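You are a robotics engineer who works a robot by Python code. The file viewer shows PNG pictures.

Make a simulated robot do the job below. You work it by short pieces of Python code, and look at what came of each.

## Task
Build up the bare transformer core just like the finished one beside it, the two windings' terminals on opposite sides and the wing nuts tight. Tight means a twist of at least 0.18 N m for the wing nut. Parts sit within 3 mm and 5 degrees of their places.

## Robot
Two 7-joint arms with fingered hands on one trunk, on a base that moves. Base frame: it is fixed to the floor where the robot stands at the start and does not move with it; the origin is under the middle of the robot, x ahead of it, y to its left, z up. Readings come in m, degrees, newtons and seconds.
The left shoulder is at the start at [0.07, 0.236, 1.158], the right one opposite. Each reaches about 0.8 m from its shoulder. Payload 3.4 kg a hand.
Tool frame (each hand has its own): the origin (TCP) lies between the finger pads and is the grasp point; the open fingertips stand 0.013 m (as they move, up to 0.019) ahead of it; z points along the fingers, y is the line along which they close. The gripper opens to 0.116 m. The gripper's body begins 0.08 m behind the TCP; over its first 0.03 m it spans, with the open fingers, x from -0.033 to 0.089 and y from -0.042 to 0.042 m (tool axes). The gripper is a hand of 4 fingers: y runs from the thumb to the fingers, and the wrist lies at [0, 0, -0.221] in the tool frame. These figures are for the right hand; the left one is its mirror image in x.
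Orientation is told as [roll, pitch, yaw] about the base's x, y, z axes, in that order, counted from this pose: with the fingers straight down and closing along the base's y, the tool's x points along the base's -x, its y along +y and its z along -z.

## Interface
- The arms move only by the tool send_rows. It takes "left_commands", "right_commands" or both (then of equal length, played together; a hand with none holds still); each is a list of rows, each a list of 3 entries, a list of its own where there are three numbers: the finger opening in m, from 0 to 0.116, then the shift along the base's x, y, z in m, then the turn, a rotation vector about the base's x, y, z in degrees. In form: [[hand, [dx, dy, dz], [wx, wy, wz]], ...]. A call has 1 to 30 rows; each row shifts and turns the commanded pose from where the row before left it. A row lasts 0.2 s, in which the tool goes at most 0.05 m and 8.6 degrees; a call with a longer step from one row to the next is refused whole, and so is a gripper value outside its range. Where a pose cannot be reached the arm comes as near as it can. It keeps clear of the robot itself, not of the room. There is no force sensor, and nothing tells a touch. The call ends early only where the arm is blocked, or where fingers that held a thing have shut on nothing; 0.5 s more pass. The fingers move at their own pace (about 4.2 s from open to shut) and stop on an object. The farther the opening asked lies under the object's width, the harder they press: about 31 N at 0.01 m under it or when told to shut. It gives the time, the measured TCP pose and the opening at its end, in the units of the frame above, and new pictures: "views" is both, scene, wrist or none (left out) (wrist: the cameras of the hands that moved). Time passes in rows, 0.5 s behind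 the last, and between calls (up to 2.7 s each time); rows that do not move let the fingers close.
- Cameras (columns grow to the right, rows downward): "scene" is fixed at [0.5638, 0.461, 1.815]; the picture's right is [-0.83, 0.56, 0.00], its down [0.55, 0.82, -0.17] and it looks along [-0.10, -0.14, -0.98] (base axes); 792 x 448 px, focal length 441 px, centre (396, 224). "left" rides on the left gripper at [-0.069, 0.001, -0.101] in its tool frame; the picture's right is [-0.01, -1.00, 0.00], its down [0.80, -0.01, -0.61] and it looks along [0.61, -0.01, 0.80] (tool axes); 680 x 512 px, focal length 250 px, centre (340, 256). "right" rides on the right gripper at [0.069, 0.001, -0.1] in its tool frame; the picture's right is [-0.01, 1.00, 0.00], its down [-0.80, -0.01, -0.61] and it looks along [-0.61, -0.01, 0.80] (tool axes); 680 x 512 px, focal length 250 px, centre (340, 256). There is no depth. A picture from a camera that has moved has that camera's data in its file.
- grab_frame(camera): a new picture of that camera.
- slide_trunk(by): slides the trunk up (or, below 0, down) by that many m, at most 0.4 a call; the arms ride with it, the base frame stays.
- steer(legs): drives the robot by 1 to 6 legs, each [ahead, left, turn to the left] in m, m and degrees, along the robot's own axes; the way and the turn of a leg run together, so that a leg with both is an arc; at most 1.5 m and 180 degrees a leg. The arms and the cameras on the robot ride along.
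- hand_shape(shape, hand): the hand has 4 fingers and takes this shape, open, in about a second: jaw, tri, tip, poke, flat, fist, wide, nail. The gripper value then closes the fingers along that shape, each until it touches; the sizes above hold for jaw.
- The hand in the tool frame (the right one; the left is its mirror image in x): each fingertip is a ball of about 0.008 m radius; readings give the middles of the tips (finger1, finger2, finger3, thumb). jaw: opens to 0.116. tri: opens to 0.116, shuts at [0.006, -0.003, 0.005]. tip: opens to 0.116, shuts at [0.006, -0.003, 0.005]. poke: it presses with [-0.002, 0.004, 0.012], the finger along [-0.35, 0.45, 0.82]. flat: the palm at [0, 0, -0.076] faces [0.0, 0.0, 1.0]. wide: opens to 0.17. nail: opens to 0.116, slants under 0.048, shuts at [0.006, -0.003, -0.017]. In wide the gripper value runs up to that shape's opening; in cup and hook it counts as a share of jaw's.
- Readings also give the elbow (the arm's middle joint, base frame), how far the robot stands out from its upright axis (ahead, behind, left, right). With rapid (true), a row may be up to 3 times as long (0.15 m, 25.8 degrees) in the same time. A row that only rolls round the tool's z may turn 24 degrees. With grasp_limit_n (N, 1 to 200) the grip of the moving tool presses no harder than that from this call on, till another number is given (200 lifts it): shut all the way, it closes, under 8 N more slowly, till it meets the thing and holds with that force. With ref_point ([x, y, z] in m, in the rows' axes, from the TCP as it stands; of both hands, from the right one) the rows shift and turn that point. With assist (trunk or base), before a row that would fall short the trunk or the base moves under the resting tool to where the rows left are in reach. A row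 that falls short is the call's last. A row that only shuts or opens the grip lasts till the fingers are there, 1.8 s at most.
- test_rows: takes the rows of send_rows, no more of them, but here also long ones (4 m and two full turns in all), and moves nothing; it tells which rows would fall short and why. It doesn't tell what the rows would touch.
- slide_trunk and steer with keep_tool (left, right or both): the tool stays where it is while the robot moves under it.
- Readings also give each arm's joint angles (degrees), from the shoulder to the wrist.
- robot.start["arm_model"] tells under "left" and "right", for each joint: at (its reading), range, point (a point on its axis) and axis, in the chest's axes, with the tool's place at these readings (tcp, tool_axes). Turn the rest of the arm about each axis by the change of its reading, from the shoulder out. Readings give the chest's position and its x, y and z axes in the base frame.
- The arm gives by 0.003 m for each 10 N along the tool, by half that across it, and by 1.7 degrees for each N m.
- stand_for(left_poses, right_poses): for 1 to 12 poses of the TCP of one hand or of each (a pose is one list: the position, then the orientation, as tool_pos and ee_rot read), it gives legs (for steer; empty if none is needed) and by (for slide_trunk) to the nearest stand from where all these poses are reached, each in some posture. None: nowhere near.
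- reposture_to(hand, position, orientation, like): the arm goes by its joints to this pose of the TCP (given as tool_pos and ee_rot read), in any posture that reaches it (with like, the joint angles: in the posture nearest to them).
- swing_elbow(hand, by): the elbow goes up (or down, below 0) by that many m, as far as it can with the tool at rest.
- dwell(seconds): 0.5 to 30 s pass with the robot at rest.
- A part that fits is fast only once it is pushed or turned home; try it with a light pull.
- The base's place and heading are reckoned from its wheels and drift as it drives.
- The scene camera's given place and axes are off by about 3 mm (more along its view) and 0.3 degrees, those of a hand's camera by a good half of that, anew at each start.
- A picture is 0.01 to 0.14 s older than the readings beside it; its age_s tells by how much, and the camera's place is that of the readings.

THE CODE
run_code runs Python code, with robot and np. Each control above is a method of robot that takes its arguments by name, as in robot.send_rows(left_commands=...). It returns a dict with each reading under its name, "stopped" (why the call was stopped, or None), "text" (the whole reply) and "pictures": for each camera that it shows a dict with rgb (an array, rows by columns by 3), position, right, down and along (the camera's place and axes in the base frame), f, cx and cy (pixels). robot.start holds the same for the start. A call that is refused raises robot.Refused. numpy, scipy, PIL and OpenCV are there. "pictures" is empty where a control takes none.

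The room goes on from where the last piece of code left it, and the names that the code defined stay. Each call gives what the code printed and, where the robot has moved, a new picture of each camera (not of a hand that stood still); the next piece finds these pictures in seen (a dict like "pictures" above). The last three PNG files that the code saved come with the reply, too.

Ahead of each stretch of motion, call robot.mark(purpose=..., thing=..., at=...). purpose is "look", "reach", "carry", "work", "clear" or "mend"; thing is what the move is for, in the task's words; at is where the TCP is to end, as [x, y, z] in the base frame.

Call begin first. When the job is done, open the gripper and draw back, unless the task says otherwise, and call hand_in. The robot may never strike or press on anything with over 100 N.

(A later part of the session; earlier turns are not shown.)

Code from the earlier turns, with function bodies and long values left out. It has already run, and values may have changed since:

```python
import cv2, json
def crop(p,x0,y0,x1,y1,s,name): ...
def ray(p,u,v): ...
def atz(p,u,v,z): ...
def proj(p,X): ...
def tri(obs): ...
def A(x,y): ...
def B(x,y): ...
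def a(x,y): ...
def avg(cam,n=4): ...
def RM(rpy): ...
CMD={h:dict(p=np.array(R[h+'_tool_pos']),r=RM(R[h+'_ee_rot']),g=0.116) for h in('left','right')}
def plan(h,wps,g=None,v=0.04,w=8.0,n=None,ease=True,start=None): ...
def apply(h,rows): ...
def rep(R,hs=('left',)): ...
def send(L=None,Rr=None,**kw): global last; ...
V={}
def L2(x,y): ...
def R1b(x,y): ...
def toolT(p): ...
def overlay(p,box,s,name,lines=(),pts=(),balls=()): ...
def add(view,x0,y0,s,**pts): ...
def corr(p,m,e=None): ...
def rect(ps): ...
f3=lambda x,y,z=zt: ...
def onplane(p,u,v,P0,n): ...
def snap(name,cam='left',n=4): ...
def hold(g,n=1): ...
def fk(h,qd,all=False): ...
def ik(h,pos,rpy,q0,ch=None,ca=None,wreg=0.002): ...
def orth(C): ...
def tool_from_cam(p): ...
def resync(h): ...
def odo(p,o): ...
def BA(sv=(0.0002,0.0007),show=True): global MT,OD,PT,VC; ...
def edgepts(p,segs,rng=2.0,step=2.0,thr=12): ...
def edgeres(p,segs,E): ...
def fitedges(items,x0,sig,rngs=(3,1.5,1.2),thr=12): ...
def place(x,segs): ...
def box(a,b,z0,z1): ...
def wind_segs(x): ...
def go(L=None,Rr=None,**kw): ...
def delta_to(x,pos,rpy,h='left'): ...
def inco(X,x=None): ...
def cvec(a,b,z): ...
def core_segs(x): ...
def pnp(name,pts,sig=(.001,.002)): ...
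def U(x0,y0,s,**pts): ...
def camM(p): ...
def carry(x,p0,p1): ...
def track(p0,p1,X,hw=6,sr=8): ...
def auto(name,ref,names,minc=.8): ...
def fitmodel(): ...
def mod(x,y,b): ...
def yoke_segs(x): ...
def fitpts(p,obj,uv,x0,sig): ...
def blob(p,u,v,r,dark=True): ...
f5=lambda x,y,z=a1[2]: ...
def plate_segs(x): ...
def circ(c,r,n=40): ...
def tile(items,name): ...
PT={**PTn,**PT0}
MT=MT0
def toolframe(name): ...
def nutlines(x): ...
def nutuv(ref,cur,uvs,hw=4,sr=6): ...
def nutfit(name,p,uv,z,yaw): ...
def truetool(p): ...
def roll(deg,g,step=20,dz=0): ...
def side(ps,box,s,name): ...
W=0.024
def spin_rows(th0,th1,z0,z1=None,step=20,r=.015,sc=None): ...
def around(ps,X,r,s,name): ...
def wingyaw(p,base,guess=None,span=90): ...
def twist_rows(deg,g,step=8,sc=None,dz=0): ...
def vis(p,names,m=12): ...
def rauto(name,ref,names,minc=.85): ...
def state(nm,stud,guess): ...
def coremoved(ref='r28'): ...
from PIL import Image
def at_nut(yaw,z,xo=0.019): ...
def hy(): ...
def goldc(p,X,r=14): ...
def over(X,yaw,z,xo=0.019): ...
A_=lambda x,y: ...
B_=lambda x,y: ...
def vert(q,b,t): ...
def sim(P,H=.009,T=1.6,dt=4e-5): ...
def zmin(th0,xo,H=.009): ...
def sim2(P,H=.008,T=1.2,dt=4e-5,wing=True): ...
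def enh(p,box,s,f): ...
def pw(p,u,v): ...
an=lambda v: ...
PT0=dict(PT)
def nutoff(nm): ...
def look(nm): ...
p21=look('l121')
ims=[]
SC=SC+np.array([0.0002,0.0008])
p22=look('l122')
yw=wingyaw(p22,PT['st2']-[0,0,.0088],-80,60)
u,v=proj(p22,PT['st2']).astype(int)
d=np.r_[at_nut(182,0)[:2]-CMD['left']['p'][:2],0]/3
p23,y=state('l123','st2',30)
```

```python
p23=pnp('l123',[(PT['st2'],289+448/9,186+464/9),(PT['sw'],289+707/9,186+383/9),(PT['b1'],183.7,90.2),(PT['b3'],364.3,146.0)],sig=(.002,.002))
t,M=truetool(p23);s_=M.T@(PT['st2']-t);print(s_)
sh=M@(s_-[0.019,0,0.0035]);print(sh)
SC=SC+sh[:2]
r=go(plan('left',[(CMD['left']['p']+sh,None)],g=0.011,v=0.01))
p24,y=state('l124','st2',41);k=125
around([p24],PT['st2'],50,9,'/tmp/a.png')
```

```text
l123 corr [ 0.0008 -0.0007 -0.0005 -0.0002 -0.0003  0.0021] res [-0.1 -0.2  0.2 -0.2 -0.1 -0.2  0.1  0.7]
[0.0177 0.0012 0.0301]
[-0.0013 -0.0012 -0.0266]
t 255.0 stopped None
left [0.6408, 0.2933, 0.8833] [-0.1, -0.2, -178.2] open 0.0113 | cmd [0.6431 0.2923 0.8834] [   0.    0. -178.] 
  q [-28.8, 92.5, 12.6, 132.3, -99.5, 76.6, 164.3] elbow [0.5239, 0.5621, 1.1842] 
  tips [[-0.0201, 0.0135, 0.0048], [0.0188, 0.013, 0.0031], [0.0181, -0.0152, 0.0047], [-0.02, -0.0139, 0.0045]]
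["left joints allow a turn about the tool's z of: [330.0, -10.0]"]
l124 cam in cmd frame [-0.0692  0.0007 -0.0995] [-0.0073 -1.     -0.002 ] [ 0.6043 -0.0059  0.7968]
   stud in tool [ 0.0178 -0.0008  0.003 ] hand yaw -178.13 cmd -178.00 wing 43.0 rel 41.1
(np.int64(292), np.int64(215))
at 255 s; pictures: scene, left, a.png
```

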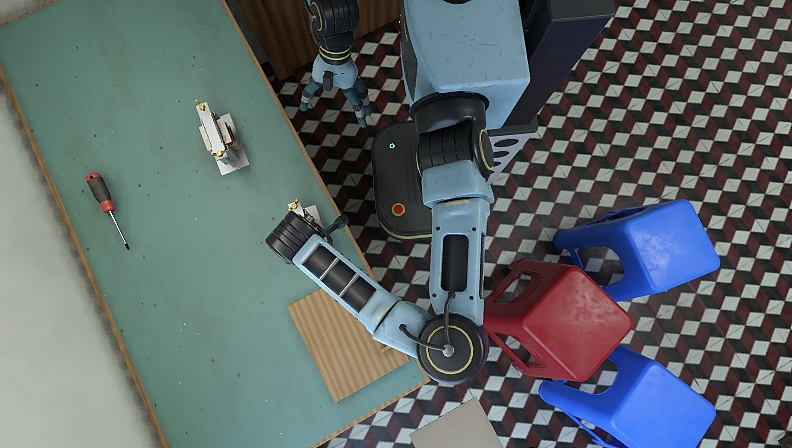

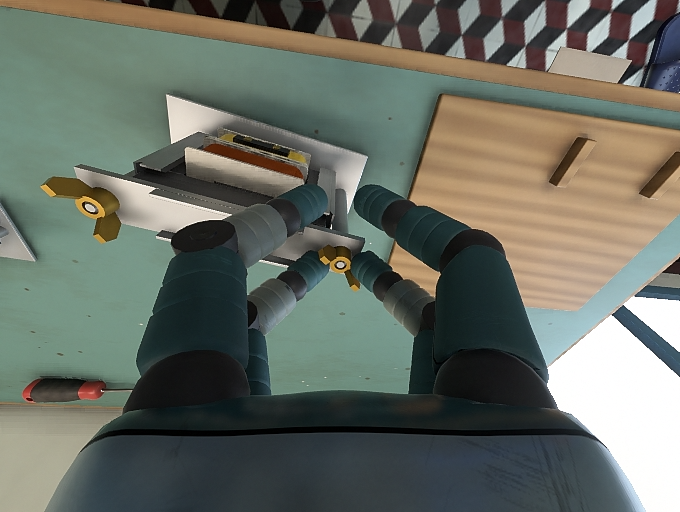

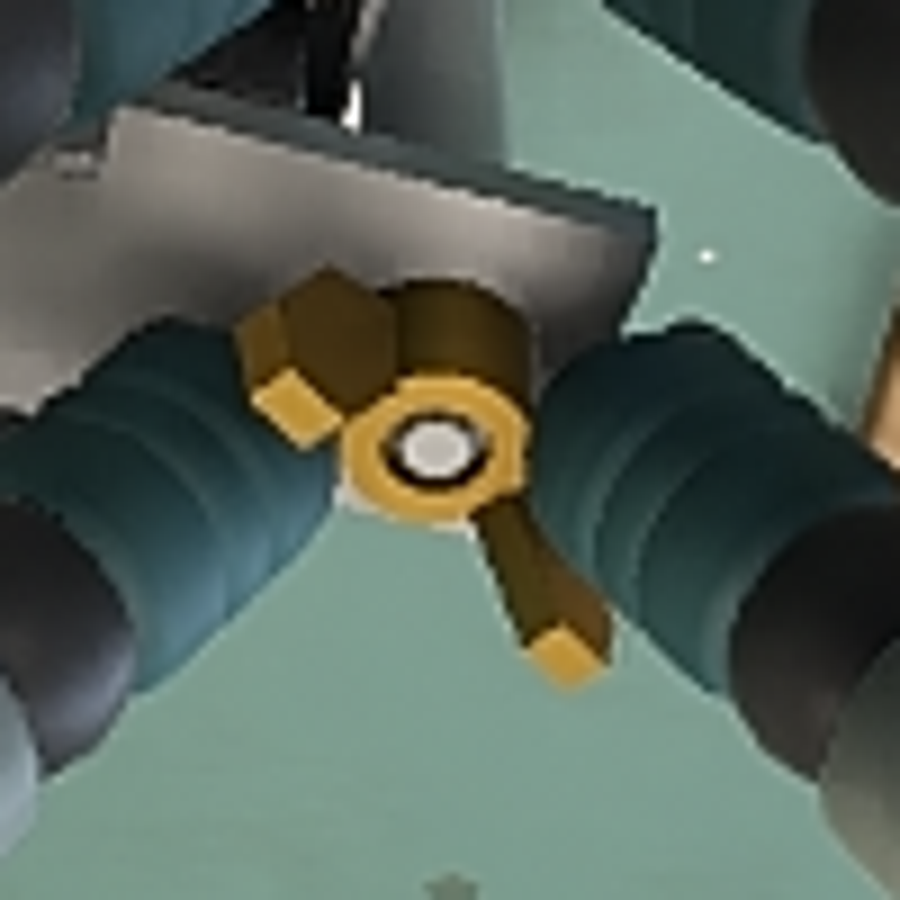

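```python
robot.mark(purpose='work',thing='wing nut on the near stud',at=at_nut(20,0.883).tolist())
def lag(nm): return (tool_from_cam(V[nm])[1].as_euler('xyz',degrees=True)[2]-hy()+180)%360-180
ps=[];tot=0;d=-48
while tot+d>=-230:
    r=go(twist_rows(d,0.011));tot+=d
    nm='l%d'%k;p,y=state(nm,'st2',round(hy()+58));k+=1;coremoved('r119');ps.append(p);lg=lag(nm);rel=y-hy();print('   LAG %.2f'%lg)
    if lg>0.7 or rel>65 or rel<40: break
    d=-40 if (lg<0.05 and rel<57) else -24
around(ps[-2:],PT['st2'],50,6,'/tmp/a.png')
```

```text
t 256.9 stopped None
left [0.6469, 0.3075, 0.8841] [0.0, -0.3, 133.8] open 0.0109 | cmd [0.6489 0.3066 0.8834] [  0.   0. 134.] 
  q [-30.8, 83.7, 17.8, 131.3, -102.7, 84.0, 111.3] elbow [0.5048, 0.5735, 1.1466] 
  tips [[-0.0201, 0.0135, 0.0048], [0.0187, 0.0152, 0.0047], [0.0181, -0.0152, 0.0047], [-0.02, -0.0139, 0.0045]]
["left joints allow a turn about the tool's z of: [280.0, -60.0]"]
l125 cam in cmd frame [-0.0685  0.0008 -0.0993] [-0.0054 -1.      0.004 ] [ 0.6011 -0.      0.7991]
   stud in tool [0.0176 0.0002 0.0025] hand yaw 133.76 cmd 134.00 wing 189.0 rel 55.2
   core px shift {'b1': [-0.1, -0.1], 'b2': [0.1, -0.2], 'b3': [0.2, -0.1], 's4': [0.2, -0.1]}
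   LAG -0.24
t 258.5 stopped None
left [0.6585, 0.3117, 0.8838] [0.1, 0.0, 93.8] open 0.0118 | cmd [0.6608 0.3119 0.8834] [ 0.  0. 94.] 
  q [-30.6, 83.9, 18.1, 129.1, -102.2, 83.6, 69.1] elbow [0.508, 0.5736, 1.1448] 
  tips [[-0.0201, 0.0135, 0.0048], [0.0187, 0.0152, 0.0047], [0.0198, -0.0136, 0.0045], [-0.02, -0.0139, 0.0045]]
["left joints allow a turn about the tool's z of: [240.0, -110.0]"]
l126 cam in cmd frame [-0.0689  0.0008 -0.1   ] [-0.0065 -1.      0.0014] [ 0.6069 -0.0028  0.7948]
   stud in tool [0.0184 0.0017 0.0038] hand yaw 93.83 cmd 94.00 wing 148.0 rel 54.2
   core px shift {'b1': [0.3, -0.1], 'b2': [0.4, 0.0], 'b3': [0.3, -0.1], 's4': [0.4, -0.1]}
   LAG -0.17
t 260.9 stopped None
left [0.6704, 0.3085, 0.8829] [0.1, 0.1, 54.0] open 0.011 | cmd [0.6733 0.3083 0.8834] [ 0.  0. 54.] 
  q [-29.3, 89.9, 15.1, 126.4, -98.6, 78.6, 29.3] elbow [0.5178, 0.5661, 1.1706] 
  tips [[-0.0201, 0.0135, 0.0048], [0.019, 0.0126, 0.0053], [0.0187, -0.014, 0.0047], [-0.02, -0.0139, 0.0045]]
["left joints allow a turn about the tool's z of: [200.0, -140.0]"]
l127 cam in cmd frame [-0.0681  0.002  -0.0989] [-0.01   -0.9999  0.0009] [ 0.6075 -0.0054  0.7943]
   stud in tool [0.0192 0.0009 0.0028] hand yaw 54.03 cmd 54.00 wing 114.0 rel 60.0
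   core px shift {'b1': [0.4, -0.1], 'b2': [0.1, -0.1], 'b3': [0.4, -0.1], 's4': [0.3, -0.1]}
   LAG 0.03
t 262.0 stopped None
left [0.6772, 0.3021, 0.8844] [0.3, 0.0, 30.3] open 0.0109 | cmd [0.6786 0.3024 0.8834] [ 0.  0. 30.] 
  q [-33.4, 95.8, 17.6, 125.0, -95.3, 74.3, 6.6] elbow [0.5308, 0.5581, 1.1895] 
  tips [[-0.0201, 0.0135, 0.0048], [0.0189, 0.0142, 0.0046], [0.0187, -0.014, 0.0047], [-0.02, -0.0139, 0.0045]]
["left joints allow a turn about the tool's z of: [170.0, -160.0]"]
l128 cam in cmd frame [-0.0684  0.0009 -0.1004] [-0.013  -0.9999  0.0049] [ 0.6073 -0.004   0.7945]
   stud in tool [0.0203 0.0014 0.0043] hand yaw 30.20 cmd 30.00 wing 93.0 rel 62.8
   core px shift {'b1': [0.5, -0.2], 'b2': [0.4, -0.1], 'b3': [0.3, -0.2], 's4': [0.5, -0.1]}
   LAG 0.20
t 263.3 stopped None
left [0.6787, 0.2945, 0.8831] [0.3, 0.1, 6.3] open 0.0117 | cmd [0.681  0.2949 0.8834] [0. 0. 6.] 
  q [-35.2, 101.0, 17.7, 124.2, -92.7, 70.4, -16.0] elbow [0.5417, 0.5458, 1.2091] 
  tips [[-0.0201, 0.0135, 0.0048], [0.0188, 0.0156, 0.0057], [0.0187, -0.014, 0.0047], [-0.02, -0.0139, 0.0045]]
["left joints allow a turn about the tool's z of: [150.0, -180.0]"]
l129 cam in cmd frame [-0.0685  0.0003 -0.1003] [-0.0134 -0.9999  0.0065] [ 0.6085 -0.003   0.7935]
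   stud in tool [0.0209 0.001  0.0043] hand yaw 6.22 cmd 6.00 wing 59.0 rel 52.8
   core px shift {'b1': [0.3, -0.1], 'b2': [0.4, 0.0], 'b3': [0.4, -0.1], 's4': [0.3, -0.0]}
   LAG 0.22
t 264.4 stopped None
left [0.6785, 0.2869, 0.8844] [0.2, 0.0, -17.4] open 0.0111 | cmd [0.6802 0.287  0.8834] [  0.   0. -18.] 
  q [-37.2, 103.3, 19.2, 124.4, -92.0, 68.8, -38.0] elbow [0.5471, 0.5431, 1.2195] 
  tips [[-0.0201, 0.0135, 0.0048], [0.0188, 0.0156, 0.0057], [0.0187, -0.014, 0.0047], [-0.02, -0.0139, 0.0045]]
["left joints allow a turn about the tool's z of: [130.0, -210.0]"]
l130 cam in cmd frame [-0.0679  0.0007 -0.1014] [-0.0219 -0.9998  0.0039] [ 0.6062 -0.0102  0.7952]
   stud in tool [0.0208 0.0008 0.0051] hand yaw -17.29 cmd -18.00 wing 43.0 rel 60.3
   core px shift {'b1': [0.5, -0.2], 'b2': [0.4, -0.1], 'b3': [0.4, -0.1], 's4': [0.4, -0.0]}
   LAG 0.71
(np.int64(288), np.int64(218)) (np.int64(289), np.int64(216))
at 264 s; pictures: scene, left, a.png
```

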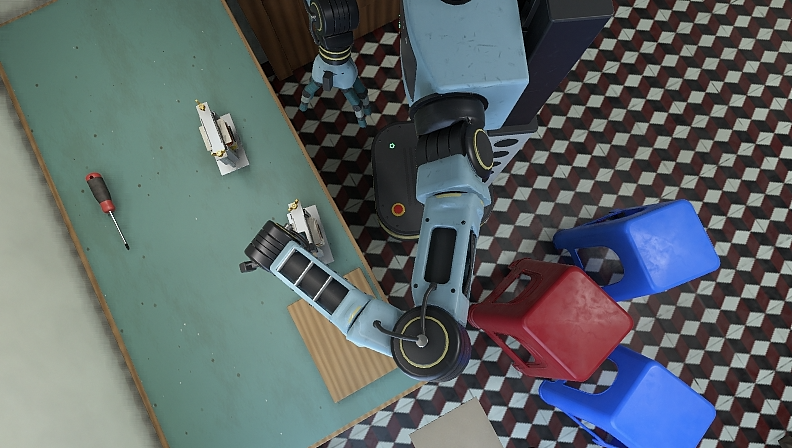

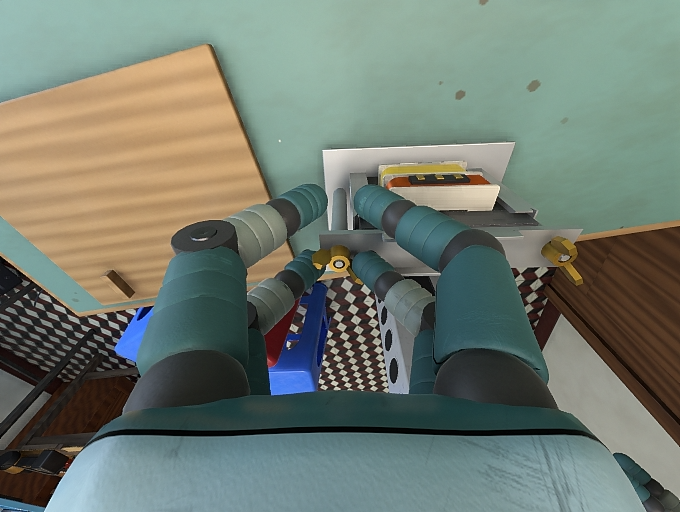

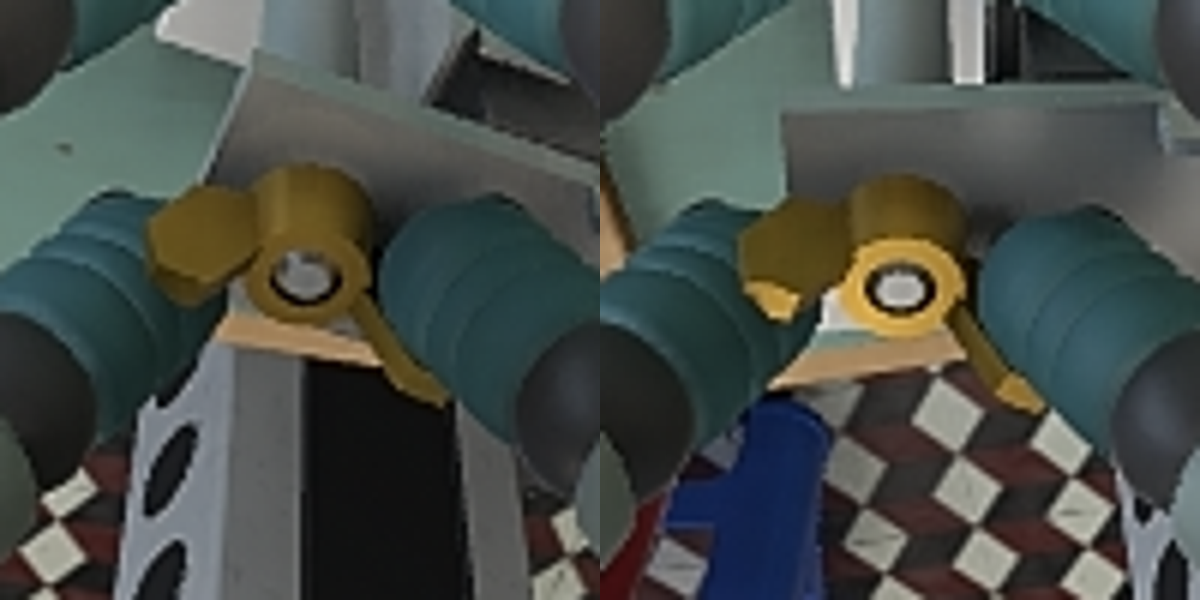

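```python
for d in(-16,-14):
    r=go(twist_rows(d,0.011))
    nm='l%d'%k;p,y=state(nm,'st2',round(hy()+66));k+=1;coremoved('r119');ps.append(p);lg=lag(nm);print('   LAG %.2f'%lg)
    if lg>1.15: break
around(ps[-2:],PT['st2'],50,6,'/tmp/a.png')
```

```text
t 265.4 stopped None
left [0.6754, 0.2824, 0.8836] [0.1, 0.0, -33.4] open 0.0112 | cmd [0.6778 0.2823 0.8834] [  0.   0. -34.] 
  q [-37.7, 105.0, 19.4, 124.8, -91.4, 67.6, -52.8] elbow [0.5499, 0.5365, 1.2201] 
  tips [[-0.0201, 0.0135, 0.0048], [0.0188, 0.0156, 0.0057], [0.0187, -0.014, 0.0047], [-0.02, -0.0139, 0.0045]]
["left joints allow a turn about the tool's z of: [110.0, -220.0]"]
l131 cam in cmd frame [-0.0666  0.0011 -0.1012] [-0.0219 -0.9998  0.0028] [ 0.6077 -0.0111  0.7941]
   stud in tool [ 0.0192 -0.0003  0.0051] hand yaw -33.29 cmd -34.00 wing 29.0 rel 62.3
   core px shift {'b1': [0.5, -0.1], 'b2': [0.4, -0.0], 'b3': [0.5, -0.0], 's4': [0.4, -0.0]}
   LAG 0.71
t 266.5 stopped None
left [0.6727, 0.2795, 0.885] [0.1, 0.1, -46.8] open 0.0115 | cmd [0.6748 0.2788 0.8834] [  0.   0. -48.] 
  q [-37.9, 106.0, 19.3, 125.3, -91.0, 66.9, -65.4] elbow [0.5553, 0.5328, 1.2287] 
  tips [[-0.0201, 0.0135, 0.0048], [0.0188, 0.0156, 0.0057], [0.0186, -0.0147, 0.0052], [-0.02, -0.0139, 0.0045]]
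["left joints allow a turn about the tool's z of: [100.0, -240.0]"]
l132 cam in cmd frame [-0.0677  0.0014 -0.0997] [-0.0295 -0.9996  0.0009] [ 0.6076 -0.0173  0.7941]
   stud in tool [ 0.0202 -0.0002  0.0036] hand yaw -46.85 cmd -48.00 wing 12.0 rel 58.9
   core px shift {'b1': [0.6, -0.2], 'b2': [0.4, -0.1], 'b3': [0.2, -0.1], 's4': [0.4, -0.0]}
   LAG 1.15
(np.int64(291), np.int64(214)) (np.int64(290), np.int64(217))
at 266 s; pictures: scene, left, a.png
```

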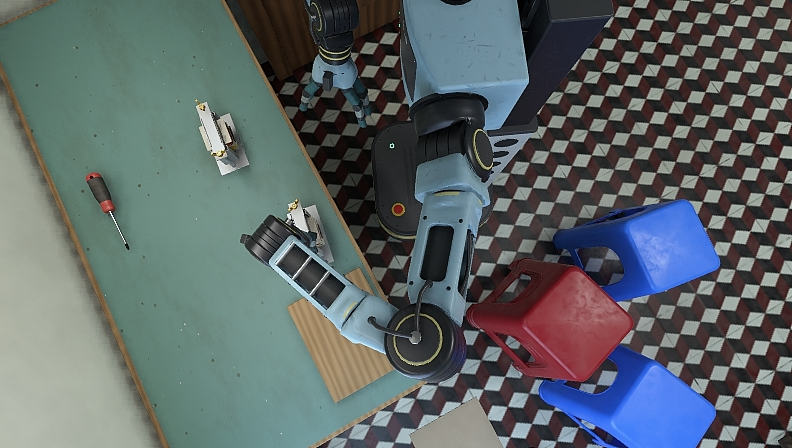

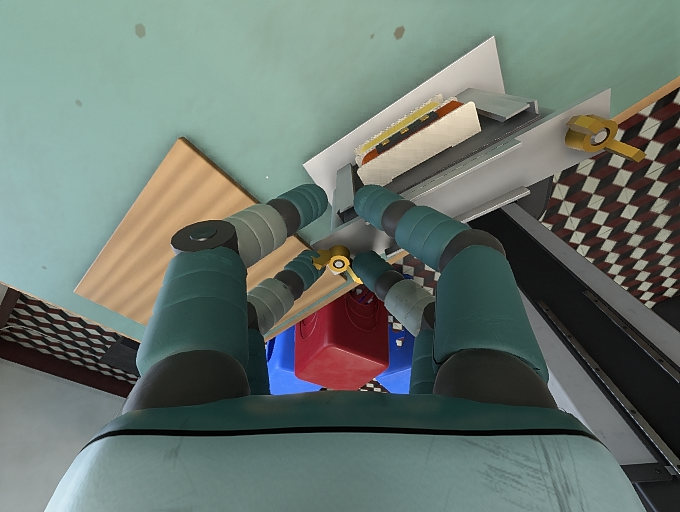

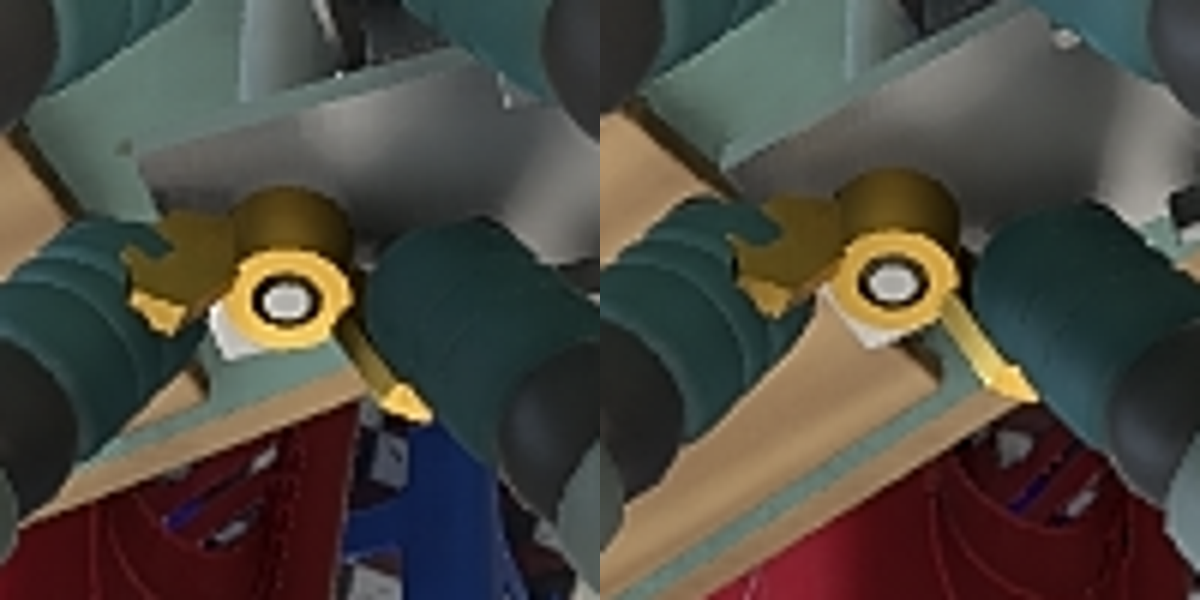

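```python
robot.mark(purpose='clear',thing='wing nut on the near stud',at=[0.70,0.30,0.98])
rows=twist_rows(32,0.011)+[[0.016,[0,0,0.010],[0,0,0]],[0.016,[0,0,0.02],[0,0,0]]]+[[0.116,[0.007,0.004,0.022],[0,0,0]]]*3
r=go(rows)
p,y=state('l%d'%k,'st2',20);k+=1;coremoved('r119')
print('far nut wing',wingyaw(p,PT['st1']-[0,0,.0085],19,60))
p['rgb']=avg('left',8)['rgb']
crop(p,280,60,680,280,4,'/tmp/a.png')
sc_=avg('scene',8);crop(sc_,180,90,350,280,6,'/tmp/b.png')
pr=avg('right',8);crop(pr,0,120,420,350,4,'/tmp/c.png')
```

```text
t 268.9 stopped None
left [0.6983, 0.2995, 0.9826] [0.0, 0.1, -16.4] open 0.1157 | cmd [0.7014 0.2997 0.9794] [  0.   0. -16.] 
  q [-23.2, 97.8, 24.9, 121.4, -83.0, 87.6, -43.9] elbow [0.5307, 0.5561, 1.2143] 
  tips [[-0.0186, 0.0657, 0.0055], [0.0195, 0.066, 0.0048], [0.0191, -0.0663, 0.0046], [-0.0191, -0.0662, 0.0045]]
["left joints allow a turn about the tool's z of: [120.0, -220.0]"]
l133 cam in cmd frame [-0.0675  0.0002 -0.1017] [-0.003  -1.      0.0009] [ 0.6075 -0.0011  0.7943]
   stud in tool [ 0.037  -0.0176  0.1016] hand yaw -16.38 cmd -16.00 wing 19.0 rel 35.4
   core px shift {'b1': [0.2, -0.1], 'b2': [0.1, -0.1], 'b3': [0.3, -0.1], 's4': [0.3, -0.1]}
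far nut wing 71.0
at 269 s; pictures: scene, left, a.png, b.png, c.png
```

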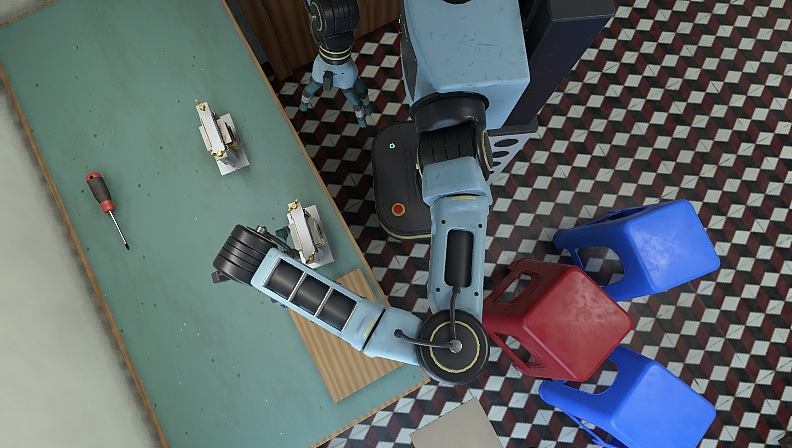

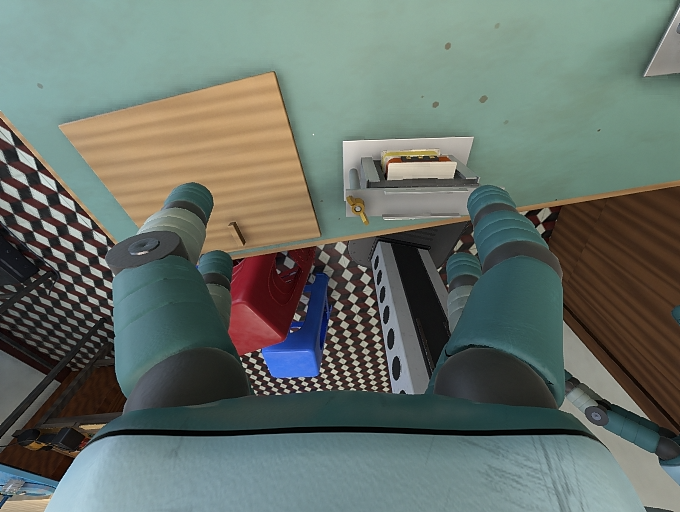

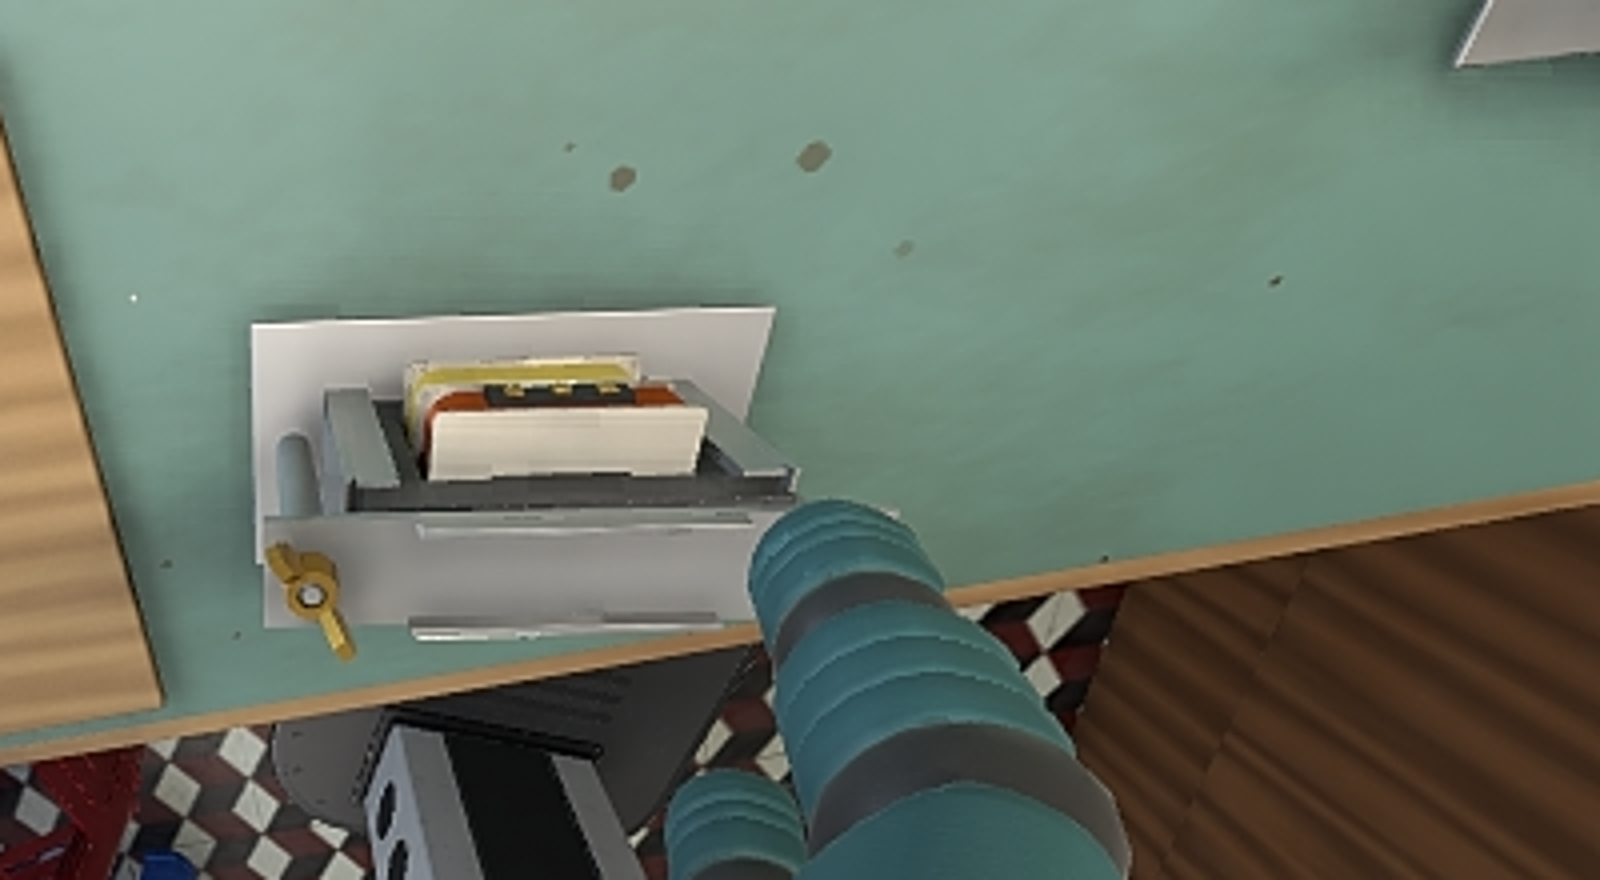

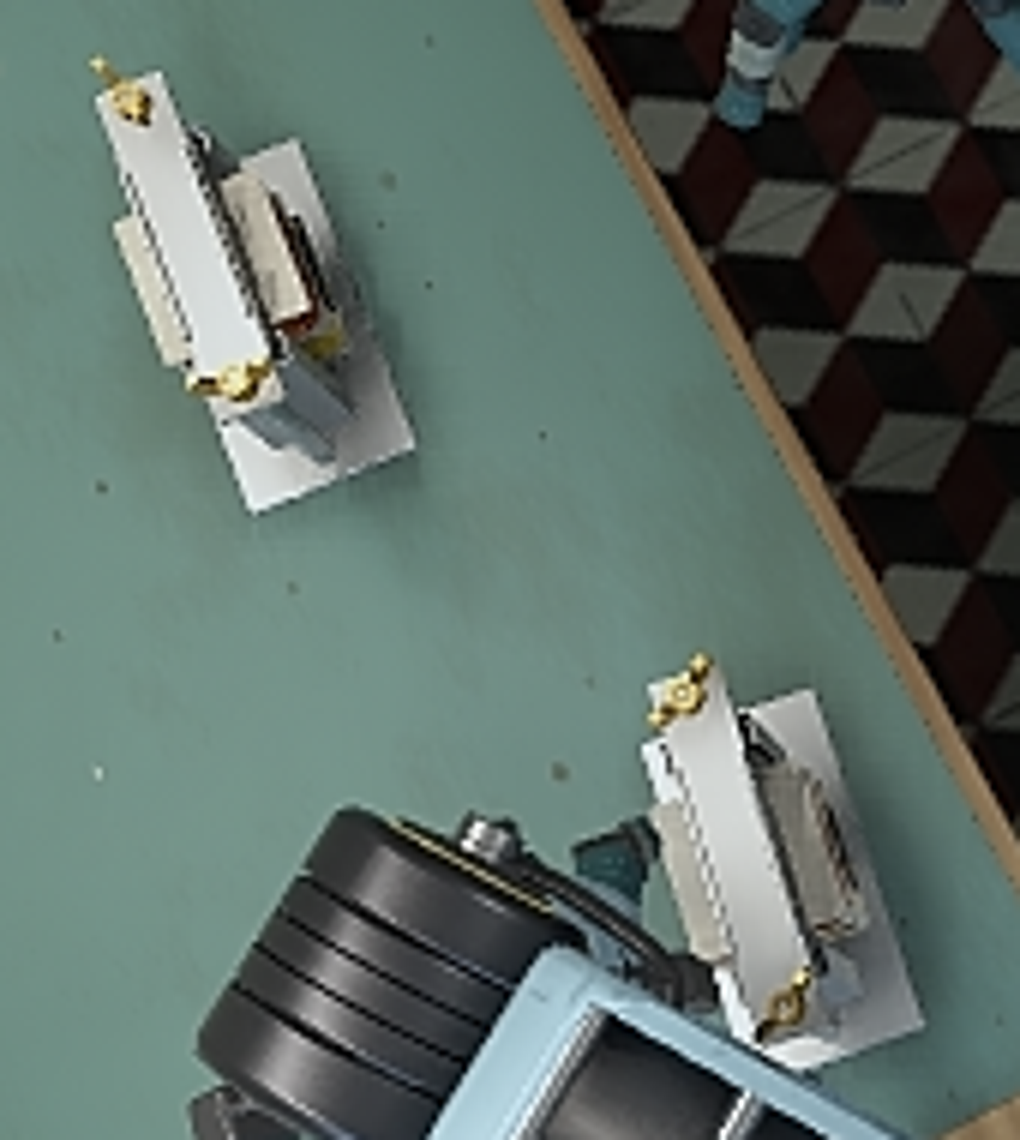

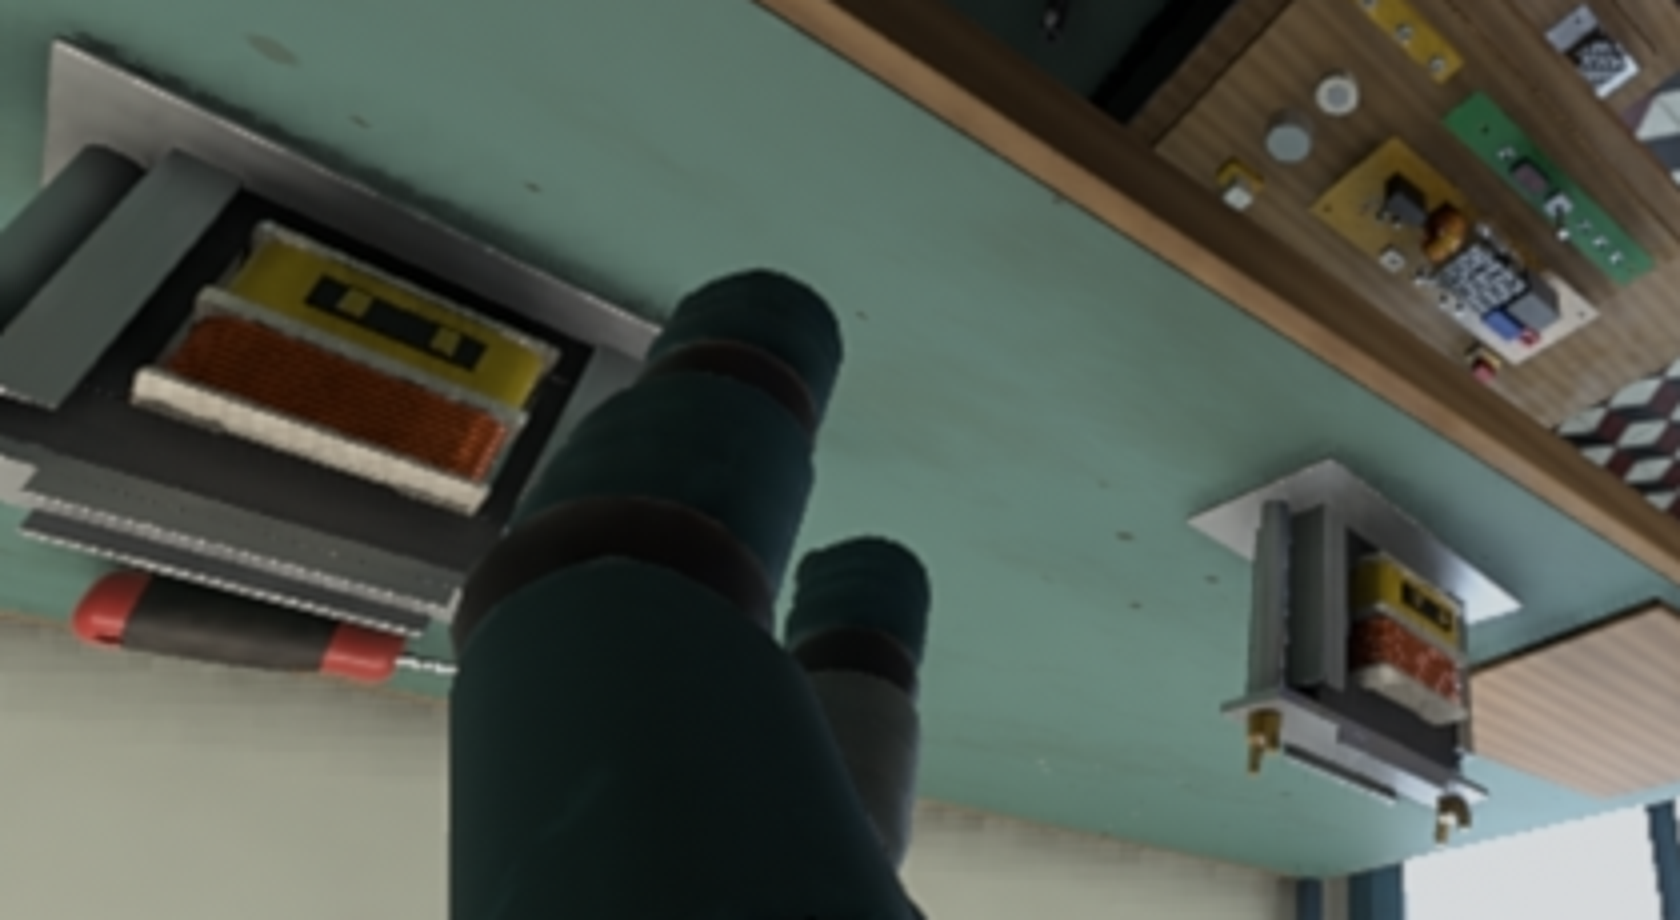

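```python
for n in('l114','l124','l130','l132'): print(n,wingyaw(corr(V[n],MT['left']),PT['st1']-[0,0,.0085],19,60))
s0=robot.start['pictures']['scene']['rgb'].astype(float);s1=sc_['rgb'].astype(float)
s1n=s1*np.median(s0[:,:150].reshape(-1,3),0)/np.median(s1[:,:150].reshape(-1,3),0)
df=np.clip(cv2.GaussianBlur(np.abs(s1n-s0),(3,3),0)*3,0,255)
Image.fromarray(np.vstack([np.hstack([s0,s1]),np.hstack([df,(s0+s1)/2])]).astype(np.uint8)).save('/tmp/a.png')
```

```text
l114 17.0
l124 21.0
l130 -32.0
l132 23.0
at 269 s; pictures: a.png
```

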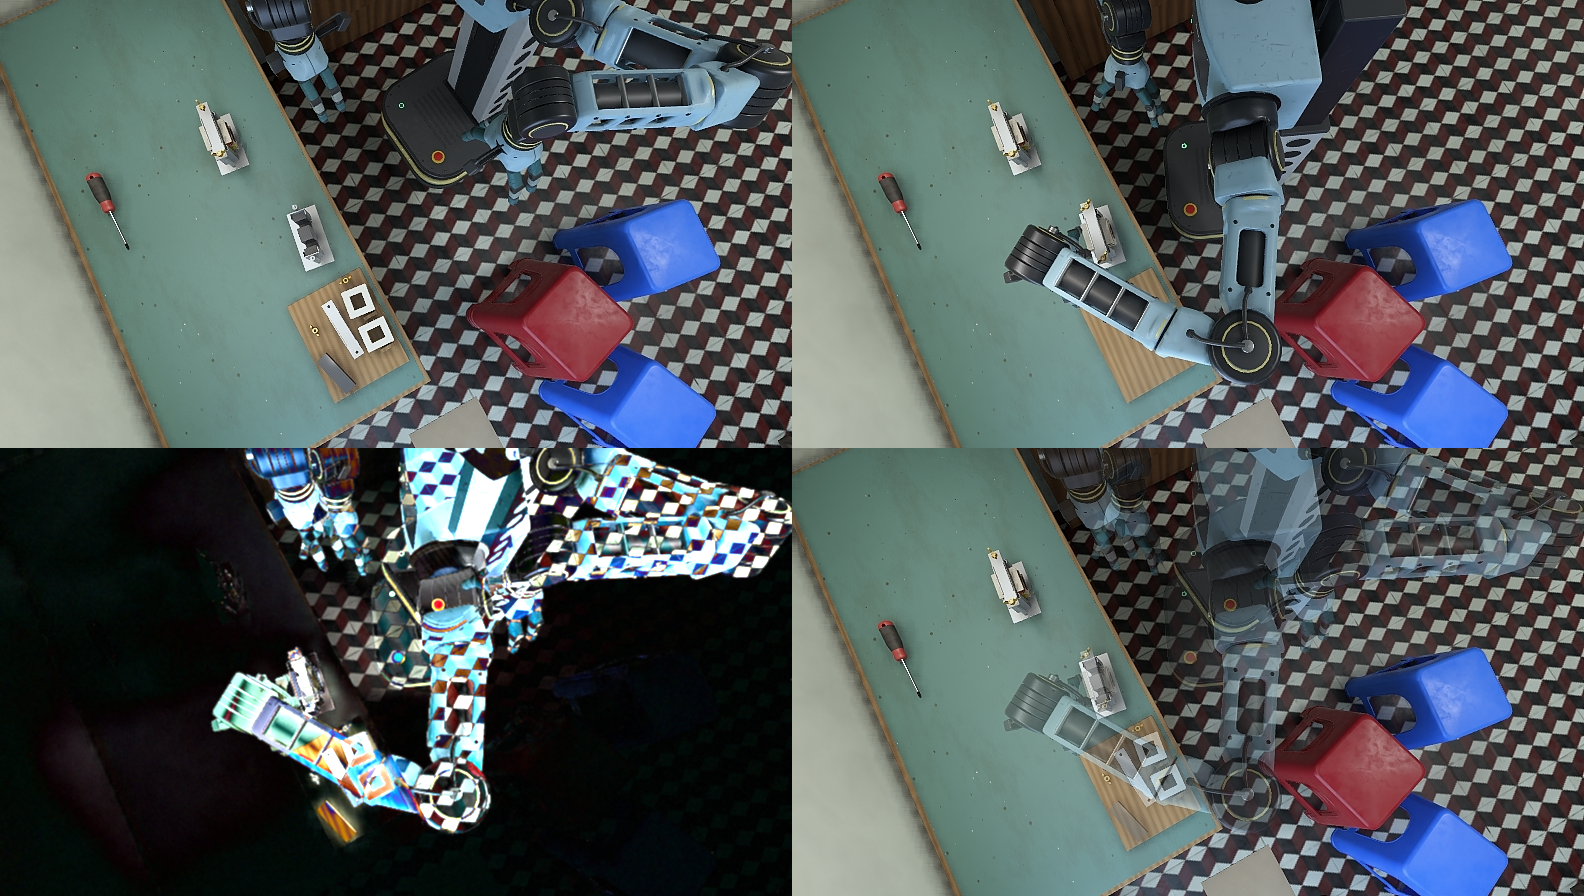

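Request:
hand_in()

```text
Handed in.
```

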